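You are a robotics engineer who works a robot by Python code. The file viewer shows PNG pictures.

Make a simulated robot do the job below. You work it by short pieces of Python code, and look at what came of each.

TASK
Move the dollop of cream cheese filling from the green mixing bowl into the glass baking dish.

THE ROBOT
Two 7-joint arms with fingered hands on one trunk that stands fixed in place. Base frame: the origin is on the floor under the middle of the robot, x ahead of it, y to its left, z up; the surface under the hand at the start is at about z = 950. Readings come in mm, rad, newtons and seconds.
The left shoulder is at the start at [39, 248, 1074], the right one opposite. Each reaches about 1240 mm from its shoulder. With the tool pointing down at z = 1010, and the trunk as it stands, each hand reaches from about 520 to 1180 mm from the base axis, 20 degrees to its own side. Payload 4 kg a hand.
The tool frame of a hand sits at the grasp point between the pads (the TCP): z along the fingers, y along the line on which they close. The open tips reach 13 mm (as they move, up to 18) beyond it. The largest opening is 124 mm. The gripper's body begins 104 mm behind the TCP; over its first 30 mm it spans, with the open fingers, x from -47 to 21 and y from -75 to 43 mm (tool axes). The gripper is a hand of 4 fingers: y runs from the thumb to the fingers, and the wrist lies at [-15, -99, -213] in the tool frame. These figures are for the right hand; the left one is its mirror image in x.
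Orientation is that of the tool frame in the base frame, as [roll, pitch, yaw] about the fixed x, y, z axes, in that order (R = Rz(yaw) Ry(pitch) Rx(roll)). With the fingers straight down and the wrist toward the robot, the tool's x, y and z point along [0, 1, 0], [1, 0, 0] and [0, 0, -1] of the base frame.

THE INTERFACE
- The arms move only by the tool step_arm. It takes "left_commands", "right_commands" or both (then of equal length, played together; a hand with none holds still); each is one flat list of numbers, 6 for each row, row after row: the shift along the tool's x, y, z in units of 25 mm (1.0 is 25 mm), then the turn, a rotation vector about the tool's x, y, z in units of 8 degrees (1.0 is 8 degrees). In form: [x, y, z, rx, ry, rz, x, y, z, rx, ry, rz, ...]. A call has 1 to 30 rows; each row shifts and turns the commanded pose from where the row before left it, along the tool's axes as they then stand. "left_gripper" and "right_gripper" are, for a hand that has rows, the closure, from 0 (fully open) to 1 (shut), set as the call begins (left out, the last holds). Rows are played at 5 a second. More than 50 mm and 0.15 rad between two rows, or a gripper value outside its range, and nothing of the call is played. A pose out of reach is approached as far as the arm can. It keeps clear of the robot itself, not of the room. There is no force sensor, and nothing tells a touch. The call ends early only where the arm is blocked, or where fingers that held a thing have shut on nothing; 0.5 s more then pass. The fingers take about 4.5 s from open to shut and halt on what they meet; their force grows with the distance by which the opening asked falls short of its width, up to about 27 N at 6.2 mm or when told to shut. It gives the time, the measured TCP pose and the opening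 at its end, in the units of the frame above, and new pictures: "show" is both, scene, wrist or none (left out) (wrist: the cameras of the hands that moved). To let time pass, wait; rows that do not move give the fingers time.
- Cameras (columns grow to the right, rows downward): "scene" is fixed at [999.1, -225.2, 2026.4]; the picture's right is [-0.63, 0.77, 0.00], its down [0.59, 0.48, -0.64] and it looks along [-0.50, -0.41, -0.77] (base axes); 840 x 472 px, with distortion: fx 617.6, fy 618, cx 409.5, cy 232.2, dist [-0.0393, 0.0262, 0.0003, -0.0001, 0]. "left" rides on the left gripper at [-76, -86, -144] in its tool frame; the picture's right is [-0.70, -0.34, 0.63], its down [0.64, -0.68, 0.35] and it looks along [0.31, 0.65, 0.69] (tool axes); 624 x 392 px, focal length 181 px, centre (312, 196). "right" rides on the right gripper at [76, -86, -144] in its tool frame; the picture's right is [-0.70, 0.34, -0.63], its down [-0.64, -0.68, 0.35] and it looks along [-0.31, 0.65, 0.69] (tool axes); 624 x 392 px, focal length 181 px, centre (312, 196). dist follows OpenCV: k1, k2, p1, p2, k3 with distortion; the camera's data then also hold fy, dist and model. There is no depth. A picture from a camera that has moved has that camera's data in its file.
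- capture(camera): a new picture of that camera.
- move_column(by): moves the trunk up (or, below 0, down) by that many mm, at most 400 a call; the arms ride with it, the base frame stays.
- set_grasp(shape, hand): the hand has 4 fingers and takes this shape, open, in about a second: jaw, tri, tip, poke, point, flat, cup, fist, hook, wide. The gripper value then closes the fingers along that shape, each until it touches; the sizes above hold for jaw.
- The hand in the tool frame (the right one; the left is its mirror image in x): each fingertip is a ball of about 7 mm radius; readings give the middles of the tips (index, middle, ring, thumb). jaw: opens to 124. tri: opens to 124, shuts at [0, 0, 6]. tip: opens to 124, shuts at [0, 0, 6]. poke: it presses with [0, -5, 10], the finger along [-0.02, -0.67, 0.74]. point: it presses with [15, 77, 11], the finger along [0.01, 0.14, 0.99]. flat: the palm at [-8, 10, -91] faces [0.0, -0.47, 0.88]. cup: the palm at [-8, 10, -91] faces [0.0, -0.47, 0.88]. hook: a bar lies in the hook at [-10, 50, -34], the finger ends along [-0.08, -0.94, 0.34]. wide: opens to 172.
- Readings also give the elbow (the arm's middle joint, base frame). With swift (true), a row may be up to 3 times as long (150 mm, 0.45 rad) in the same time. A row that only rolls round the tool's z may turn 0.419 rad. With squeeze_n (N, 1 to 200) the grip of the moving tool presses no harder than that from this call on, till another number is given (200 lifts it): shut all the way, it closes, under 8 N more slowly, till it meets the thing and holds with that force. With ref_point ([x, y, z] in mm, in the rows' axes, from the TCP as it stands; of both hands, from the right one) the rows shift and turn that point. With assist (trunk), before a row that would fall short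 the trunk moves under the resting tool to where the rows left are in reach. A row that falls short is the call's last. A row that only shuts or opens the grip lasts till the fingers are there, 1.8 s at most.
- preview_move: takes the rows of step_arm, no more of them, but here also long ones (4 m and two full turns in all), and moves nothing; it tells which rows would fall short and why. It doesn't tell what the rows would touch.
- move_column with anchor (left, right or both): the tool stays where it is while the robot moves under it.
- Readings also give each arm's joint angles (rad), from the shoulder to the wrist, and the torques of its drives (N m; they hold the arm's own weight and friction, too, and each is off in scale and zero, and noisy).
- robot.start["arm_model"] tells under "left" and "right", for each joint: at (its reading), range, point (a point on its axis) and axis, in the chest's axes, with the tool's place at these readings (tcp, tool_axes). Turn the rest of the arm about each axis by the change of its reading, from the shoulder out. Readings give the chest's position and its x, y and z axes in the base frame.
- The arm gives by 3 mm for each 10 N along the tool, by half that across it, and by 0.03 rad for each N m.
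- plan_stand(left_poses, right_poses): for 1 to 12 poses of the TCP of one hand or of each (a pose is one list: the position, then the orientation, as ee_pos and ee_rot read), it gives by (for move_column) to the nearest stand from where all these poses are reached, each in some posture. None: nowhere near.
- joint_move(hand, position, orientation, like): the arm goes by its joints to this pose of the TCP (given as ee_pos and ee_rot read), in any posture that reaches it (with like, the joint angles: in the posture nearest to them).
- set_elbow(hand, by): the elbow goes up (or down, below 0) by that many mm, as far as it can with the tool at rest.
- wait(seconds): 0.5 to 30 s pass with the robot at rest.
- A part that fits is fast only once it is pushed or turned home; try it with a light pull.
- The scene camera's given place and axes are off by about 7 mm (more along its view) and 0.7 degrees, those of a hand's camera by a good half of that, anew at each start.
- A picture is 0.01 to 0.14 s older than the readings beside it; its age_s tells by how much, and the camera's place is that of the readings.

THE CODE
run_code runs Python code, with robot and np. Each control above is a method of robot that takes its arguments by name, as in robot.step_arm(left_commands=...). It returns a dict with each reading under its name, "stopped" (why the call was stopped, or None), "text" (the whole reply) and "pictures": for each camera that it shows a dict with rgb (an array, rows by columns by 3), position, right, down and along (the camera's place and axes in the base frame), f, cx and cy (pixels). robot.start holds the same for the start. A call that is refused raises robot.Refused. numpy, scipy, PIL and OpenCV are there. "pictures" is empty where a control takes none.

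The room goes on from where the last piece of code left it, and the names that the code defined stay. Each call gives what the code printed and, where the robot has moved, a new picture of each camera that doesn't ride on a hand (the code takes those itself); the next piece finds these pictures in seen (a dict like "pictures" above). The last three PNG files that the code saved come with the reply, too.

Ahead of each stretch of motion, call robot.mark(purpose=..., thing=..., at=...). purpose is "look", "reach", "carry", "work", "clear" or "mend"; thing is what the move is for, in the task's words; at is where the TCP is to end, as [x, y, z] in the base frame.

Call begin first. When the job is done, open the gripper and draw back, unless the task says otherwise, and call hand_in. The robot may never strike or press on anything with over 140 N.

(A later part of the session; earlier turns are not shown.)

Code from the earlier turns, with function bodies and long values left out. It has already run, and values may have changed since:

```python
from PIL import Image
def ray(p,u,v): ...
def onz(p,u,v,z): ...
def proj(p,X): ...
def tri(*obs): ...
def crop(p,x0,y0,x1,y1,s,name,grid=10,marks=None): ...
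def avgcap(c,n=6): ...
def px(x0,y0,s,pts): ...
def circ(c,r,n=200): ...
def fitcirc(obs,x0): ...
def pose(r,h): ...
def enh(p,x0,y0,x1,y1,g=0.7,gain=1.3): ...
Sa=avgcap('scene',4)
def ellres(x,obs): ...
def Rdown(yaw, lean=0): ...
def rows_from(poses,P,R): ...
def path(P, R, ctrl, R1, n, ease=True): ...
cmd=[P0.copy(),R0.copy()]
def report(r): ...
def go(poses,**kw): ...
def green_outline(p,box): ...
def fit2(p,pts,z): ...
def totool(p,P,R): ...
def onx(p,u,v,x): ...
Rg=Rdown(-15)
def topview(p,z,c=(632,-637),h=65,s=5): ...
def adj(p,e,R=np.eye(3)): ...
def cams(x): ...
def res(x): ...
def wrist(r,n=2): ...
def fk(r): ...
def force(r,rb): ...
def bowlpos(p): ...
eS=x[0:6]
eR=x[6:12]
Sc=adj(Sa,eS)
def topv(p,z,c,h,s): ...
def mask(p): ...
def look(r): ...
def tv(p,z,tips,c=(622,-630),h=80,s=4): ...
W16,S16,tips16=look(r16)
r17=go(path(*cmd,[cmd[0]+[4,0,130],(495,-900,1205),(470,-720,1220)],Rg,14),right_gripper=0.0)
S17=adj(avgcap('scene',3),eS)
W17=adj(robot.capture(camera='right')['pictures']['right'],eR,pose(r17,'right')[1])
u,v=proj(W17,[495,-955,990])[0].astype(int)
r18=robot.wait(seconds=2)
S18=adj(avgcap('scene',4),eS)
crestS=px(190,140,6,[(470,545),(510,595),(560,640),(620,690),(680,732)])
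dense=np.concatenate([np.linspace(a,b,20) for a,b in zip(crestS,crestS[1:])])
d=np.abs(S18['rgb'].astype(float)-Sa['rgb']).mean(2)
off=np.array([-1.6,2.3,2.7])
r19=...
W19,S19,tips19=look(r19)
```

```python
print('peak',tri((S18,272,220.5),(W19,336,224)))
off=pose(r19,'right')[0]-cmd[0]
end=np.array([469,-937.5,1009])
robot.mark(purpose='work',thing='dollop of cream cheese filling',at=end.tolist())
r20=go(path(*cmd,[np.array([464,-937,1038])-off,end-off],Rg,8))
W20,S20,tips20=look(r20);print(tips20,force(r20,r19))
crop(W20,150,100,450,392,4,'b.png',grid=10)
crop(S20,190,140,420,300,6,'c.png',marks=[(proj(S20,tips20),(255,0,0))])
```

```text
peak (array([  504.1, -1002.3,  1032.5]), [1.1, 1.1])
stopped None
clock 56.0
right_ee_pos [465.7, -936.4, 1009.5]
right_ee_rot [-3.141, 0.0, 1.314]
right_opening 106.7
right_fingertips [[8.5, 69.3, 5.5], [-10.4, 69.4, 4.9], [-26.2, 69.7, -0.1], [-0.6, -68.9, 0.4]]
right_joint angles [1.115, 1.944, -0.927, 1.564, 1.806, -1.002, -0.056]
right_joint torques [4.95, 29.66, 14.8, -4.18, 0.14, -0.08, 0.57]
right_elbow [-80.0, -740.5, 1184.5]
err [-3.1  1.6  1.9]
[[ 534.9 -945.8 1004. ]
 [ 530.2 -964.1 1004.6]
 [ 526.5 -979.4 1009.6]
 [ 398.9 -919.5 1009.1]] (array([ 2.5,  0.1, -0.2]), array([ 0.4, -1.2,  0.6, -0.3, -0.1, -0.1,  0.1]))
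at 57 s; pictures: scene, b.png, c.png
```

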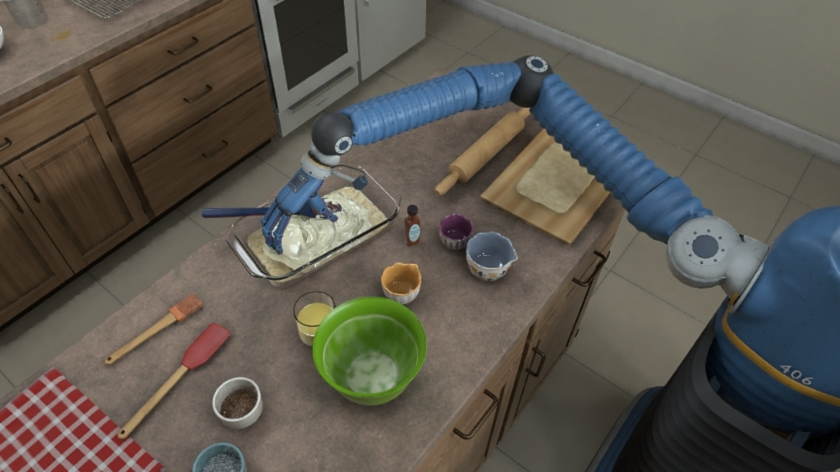

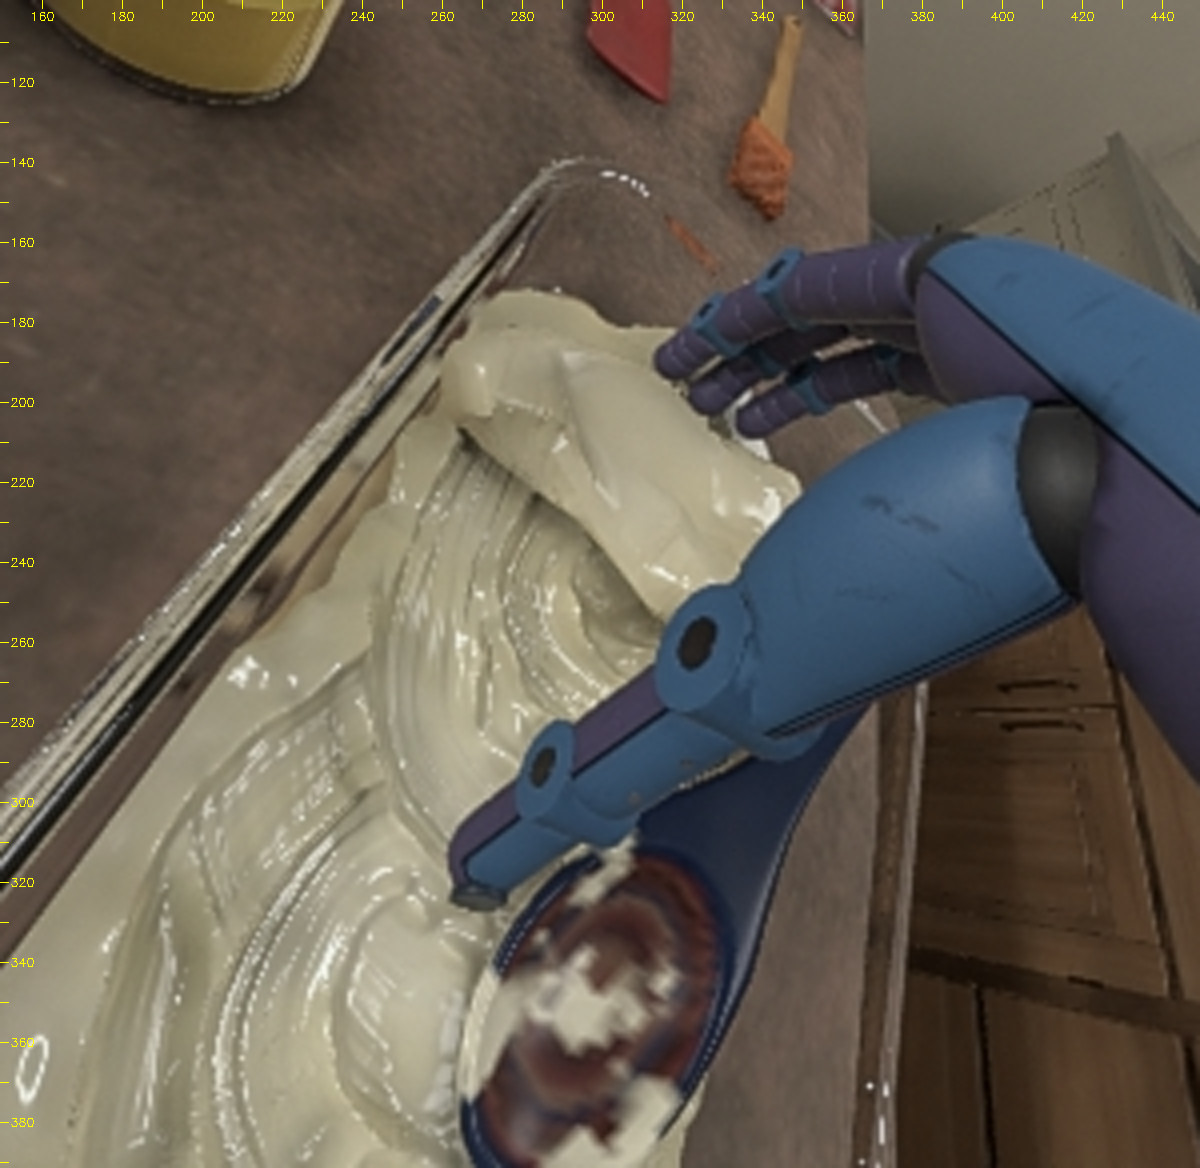

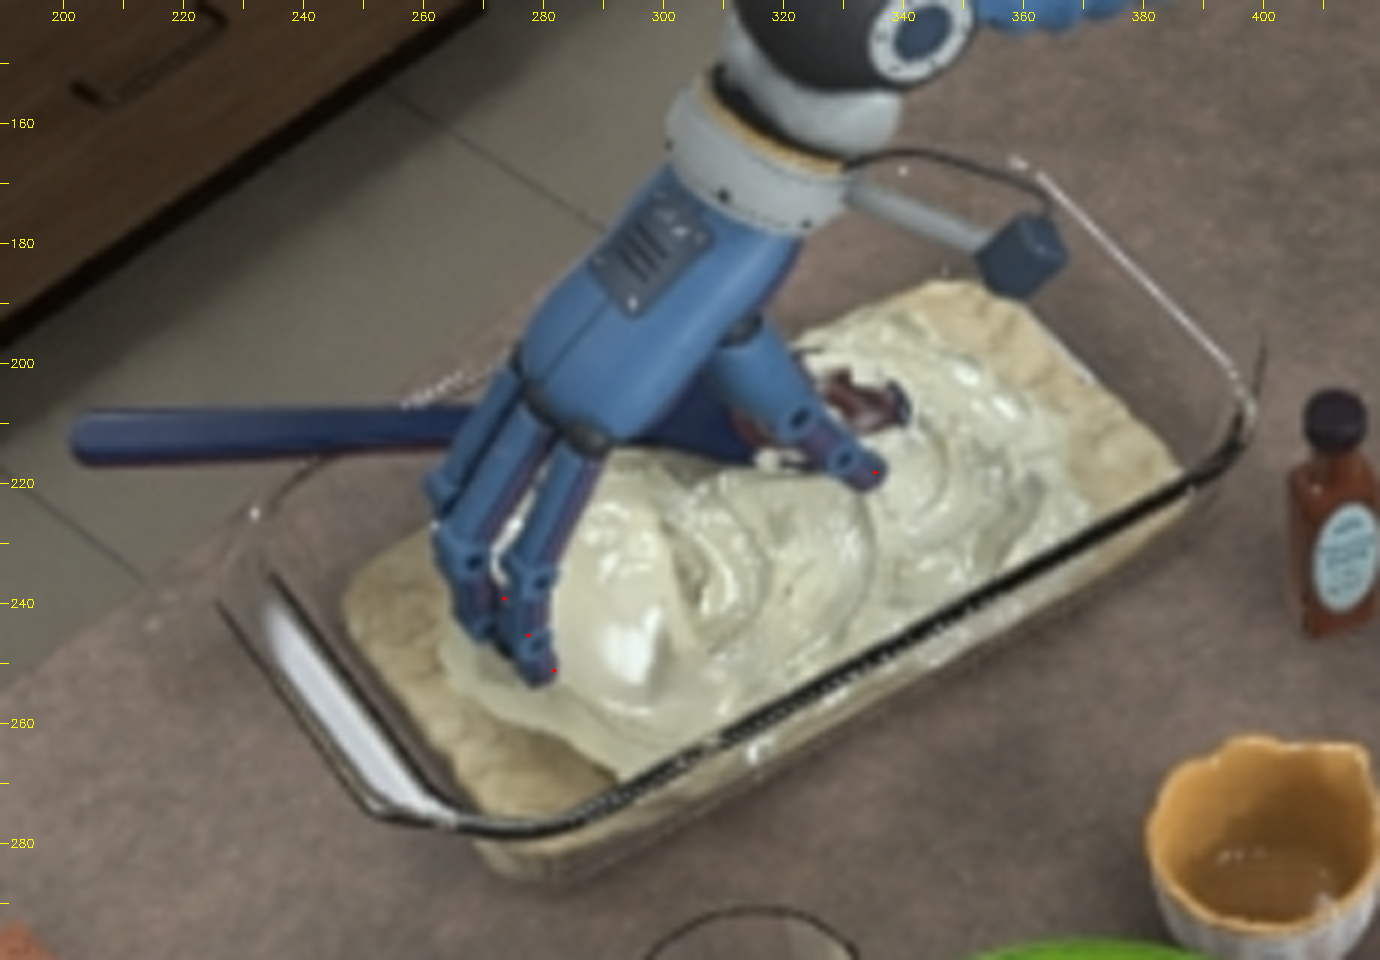

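```python
robot.mark(purpose='clear',thing='dollop of cream cheese filling',at=[460,-720,1220])
r21=go(path(*cmd,[cmd[0]+[0,0,45],cmd[0]+[-4,8,85]],Rg,6))
W21,S21,tips21=look(r21)
crop(W21,150,100,450,392,4,'b.png',grid=10)
crop(S21,190,140,420,300,6,'c.png')
Image.fromarray(np.hstack([topv(S21,1000,(510,-955),90,3.5),topv(W21,1000,(510,-955),90,3.5)])).save('a.png')
```

```text
stopped None
clock 59.4
right_ee_pos [461.8, -927.1, 1095.7]
right_ee_rot [-3.139, 0.001, 1.312]
right_opening 106.8
right_fingertips [[9.2, 68.8, 4.4], [-9.5, 69.6, 5.2], [-26.2, 69.7, -0.1], [-0.6, -68.9, 0.4]]
right_joint angles [1.093, 1.929, -0.735, 1.524, 1.789, -1.175, -0.037]
right_joint torques [4.66, 30.11, 14.54, -2.98, 0.32, 0.26, 0.54]
right_elbow [-73.4, -742.6, 1190.8]
err [-3.   2.9  3.1]
at 61 s; pictures: scene, b.png, c.png, a.png
```

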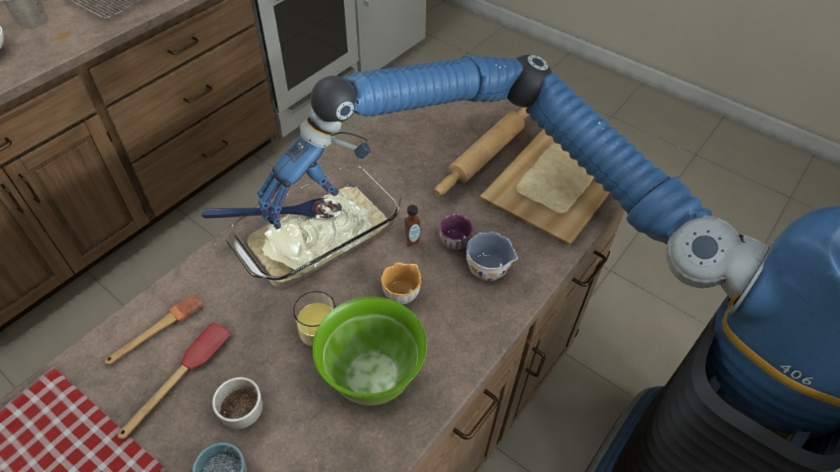

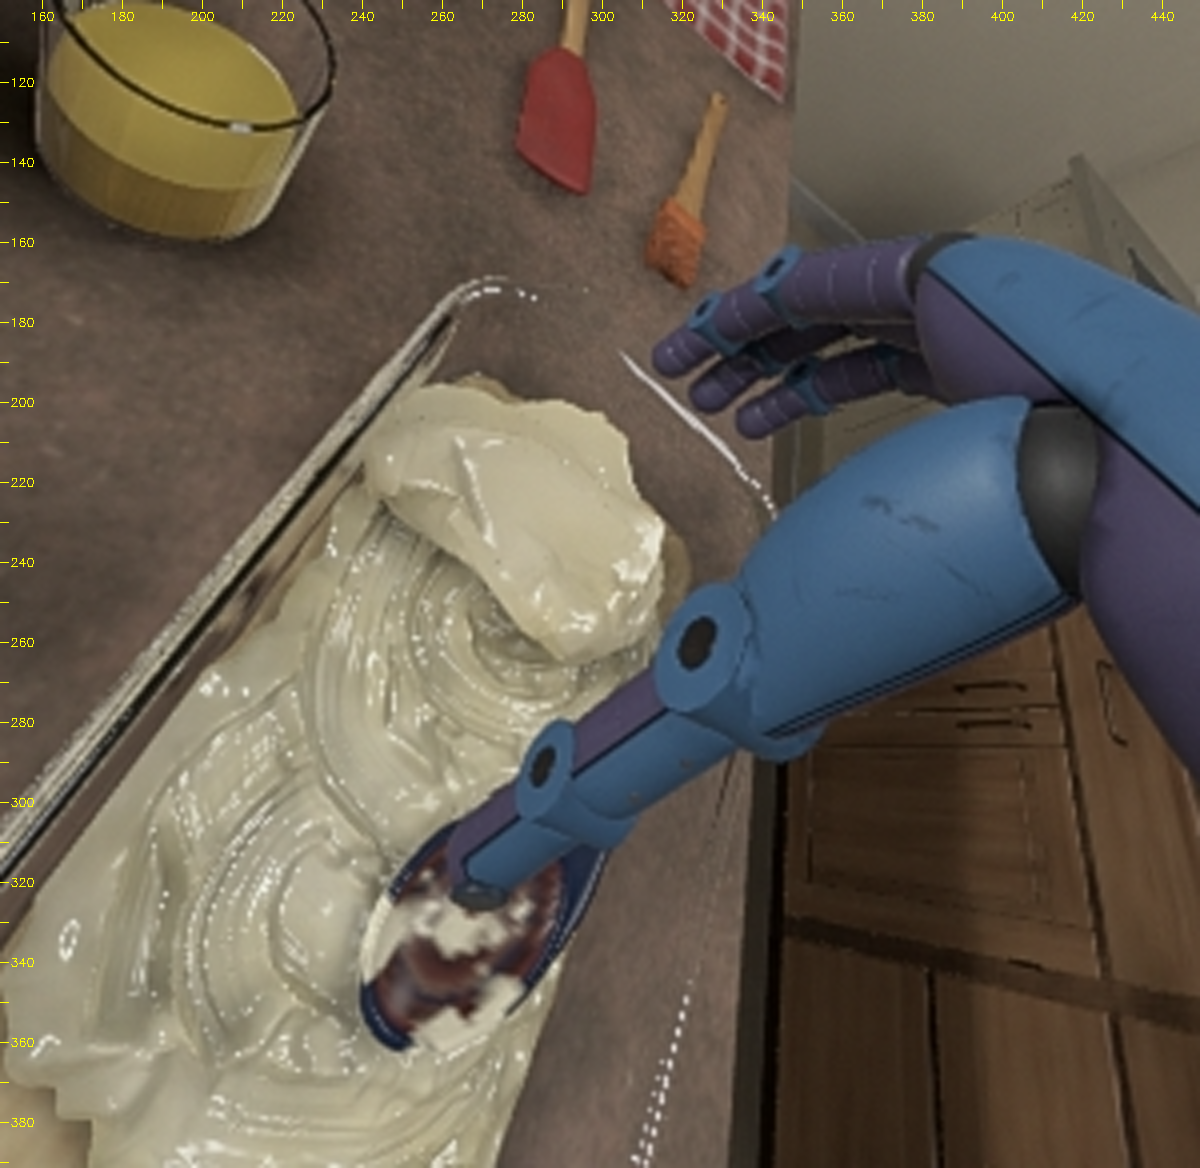

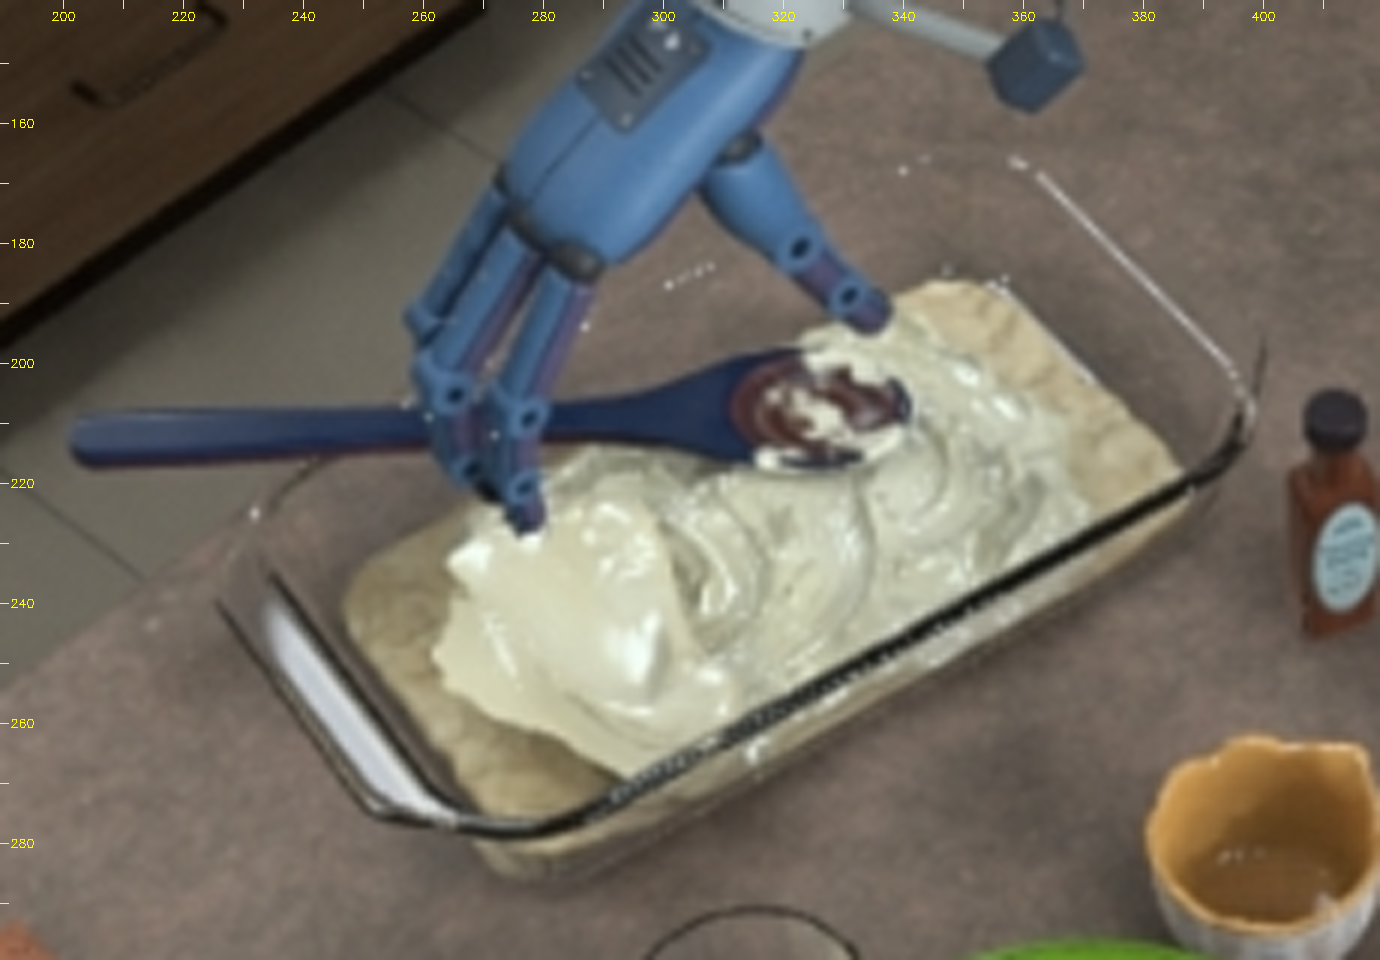

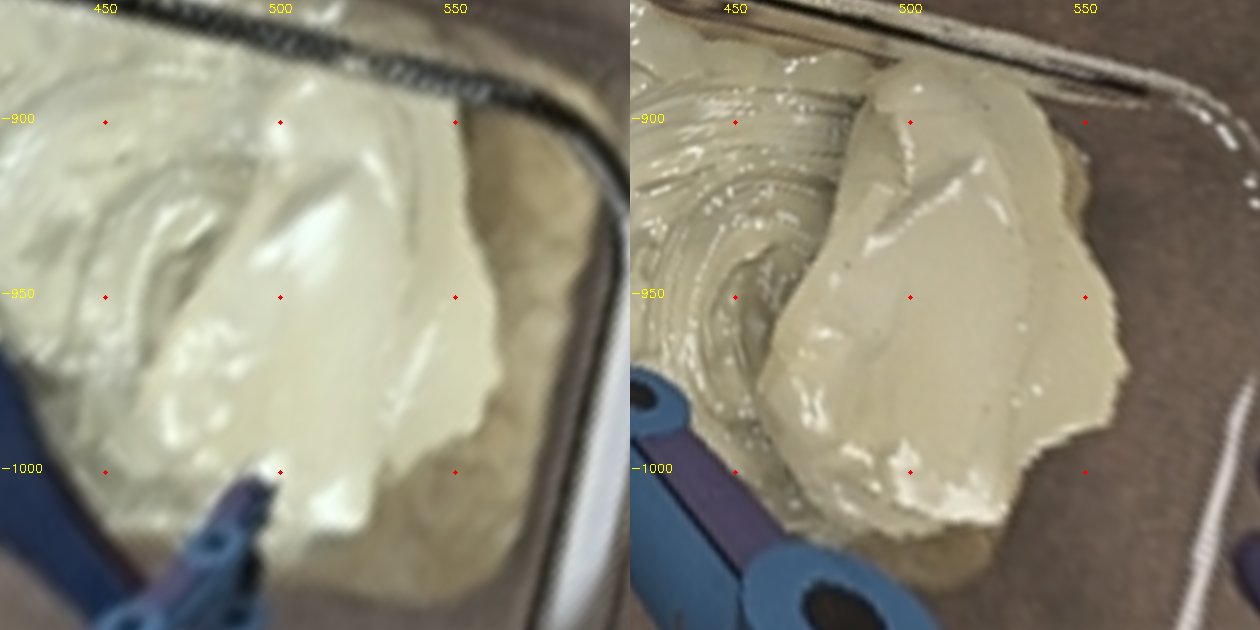

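```python
r22=go(path(*cmd,[(462,-895,1200),(460,-720,1220)],Rg,10))
S22=adj(avgcap('scene',3),eS);print(bowlpos(S22)-bowlpos(Sc))
crop(S22,190,140,440,420,4,'c.png')
```

```text
stopped None
clock 65.3
right_ee_pos [456.2, -721.0, 1223.5]
right_ee_rot [-3.139, 0.002, 1.312]
right_opening 106.8
right_fingertips [[9.2, 68.8, 4.4], [-9.5, 69.6, 5.2], [-26.2, 69.7, -0.1], [-0.6, -68.9, 0.4]]
right_joint angles [0.96, 1.983, -0.321, 1.841, 1.777, -1.384, 0.361]
right_joint torques [3.83, 30.43, 11.8, -6.17, -0.05, 0.28, 0.49]
right_elbow [-83.2, -728.1, 1231.9]
err [-3.8 -1.   3.5]
0.8365819209039548
[-21.1   3.3   0.1]
at 67 s; pictures: scene, c.png
```

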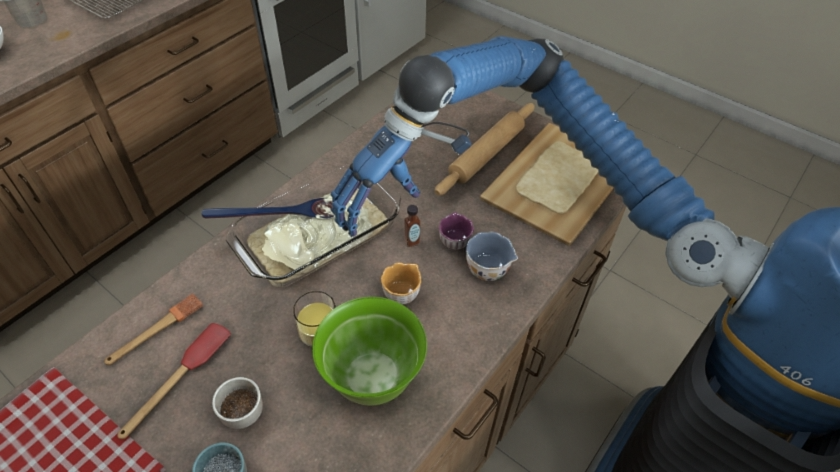

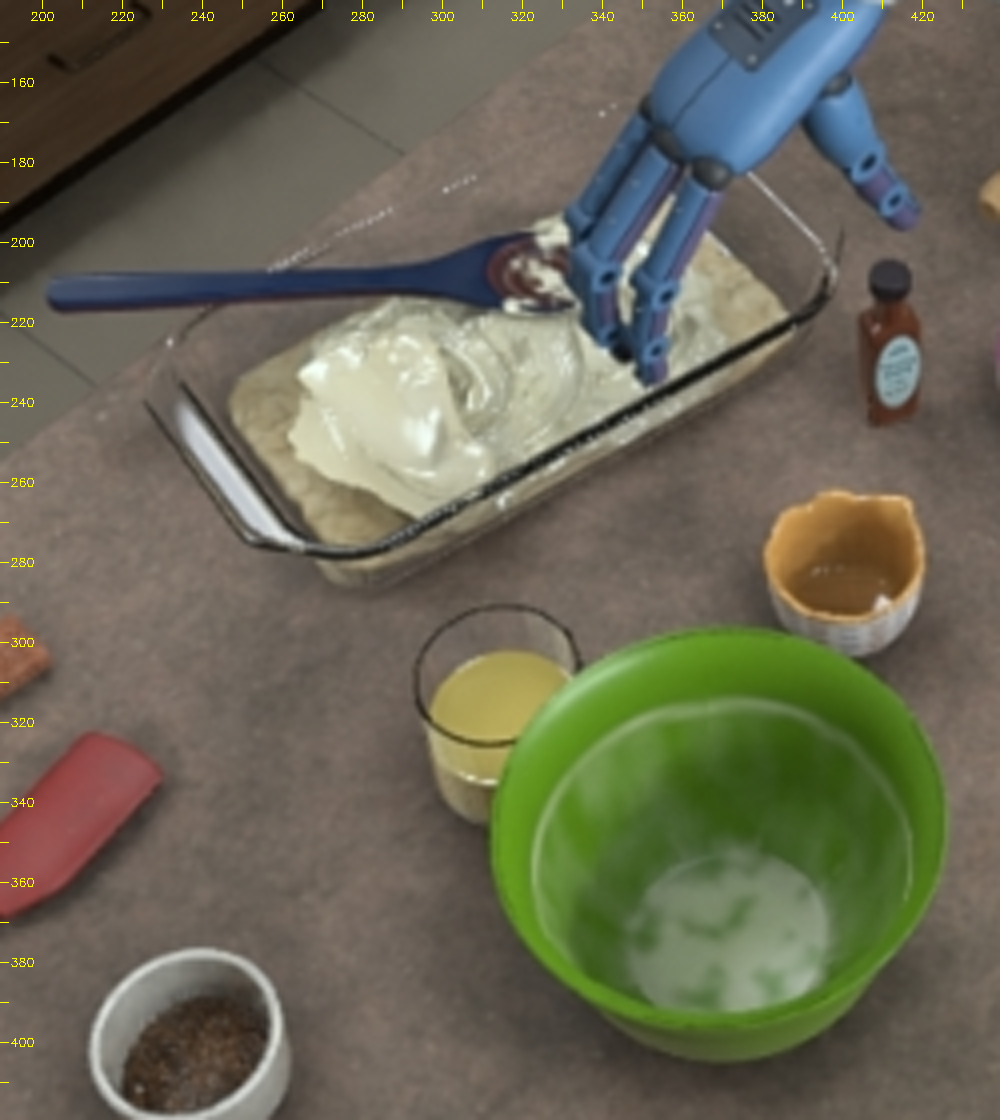

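Request:
hand_in()

```text
Handed in.
```

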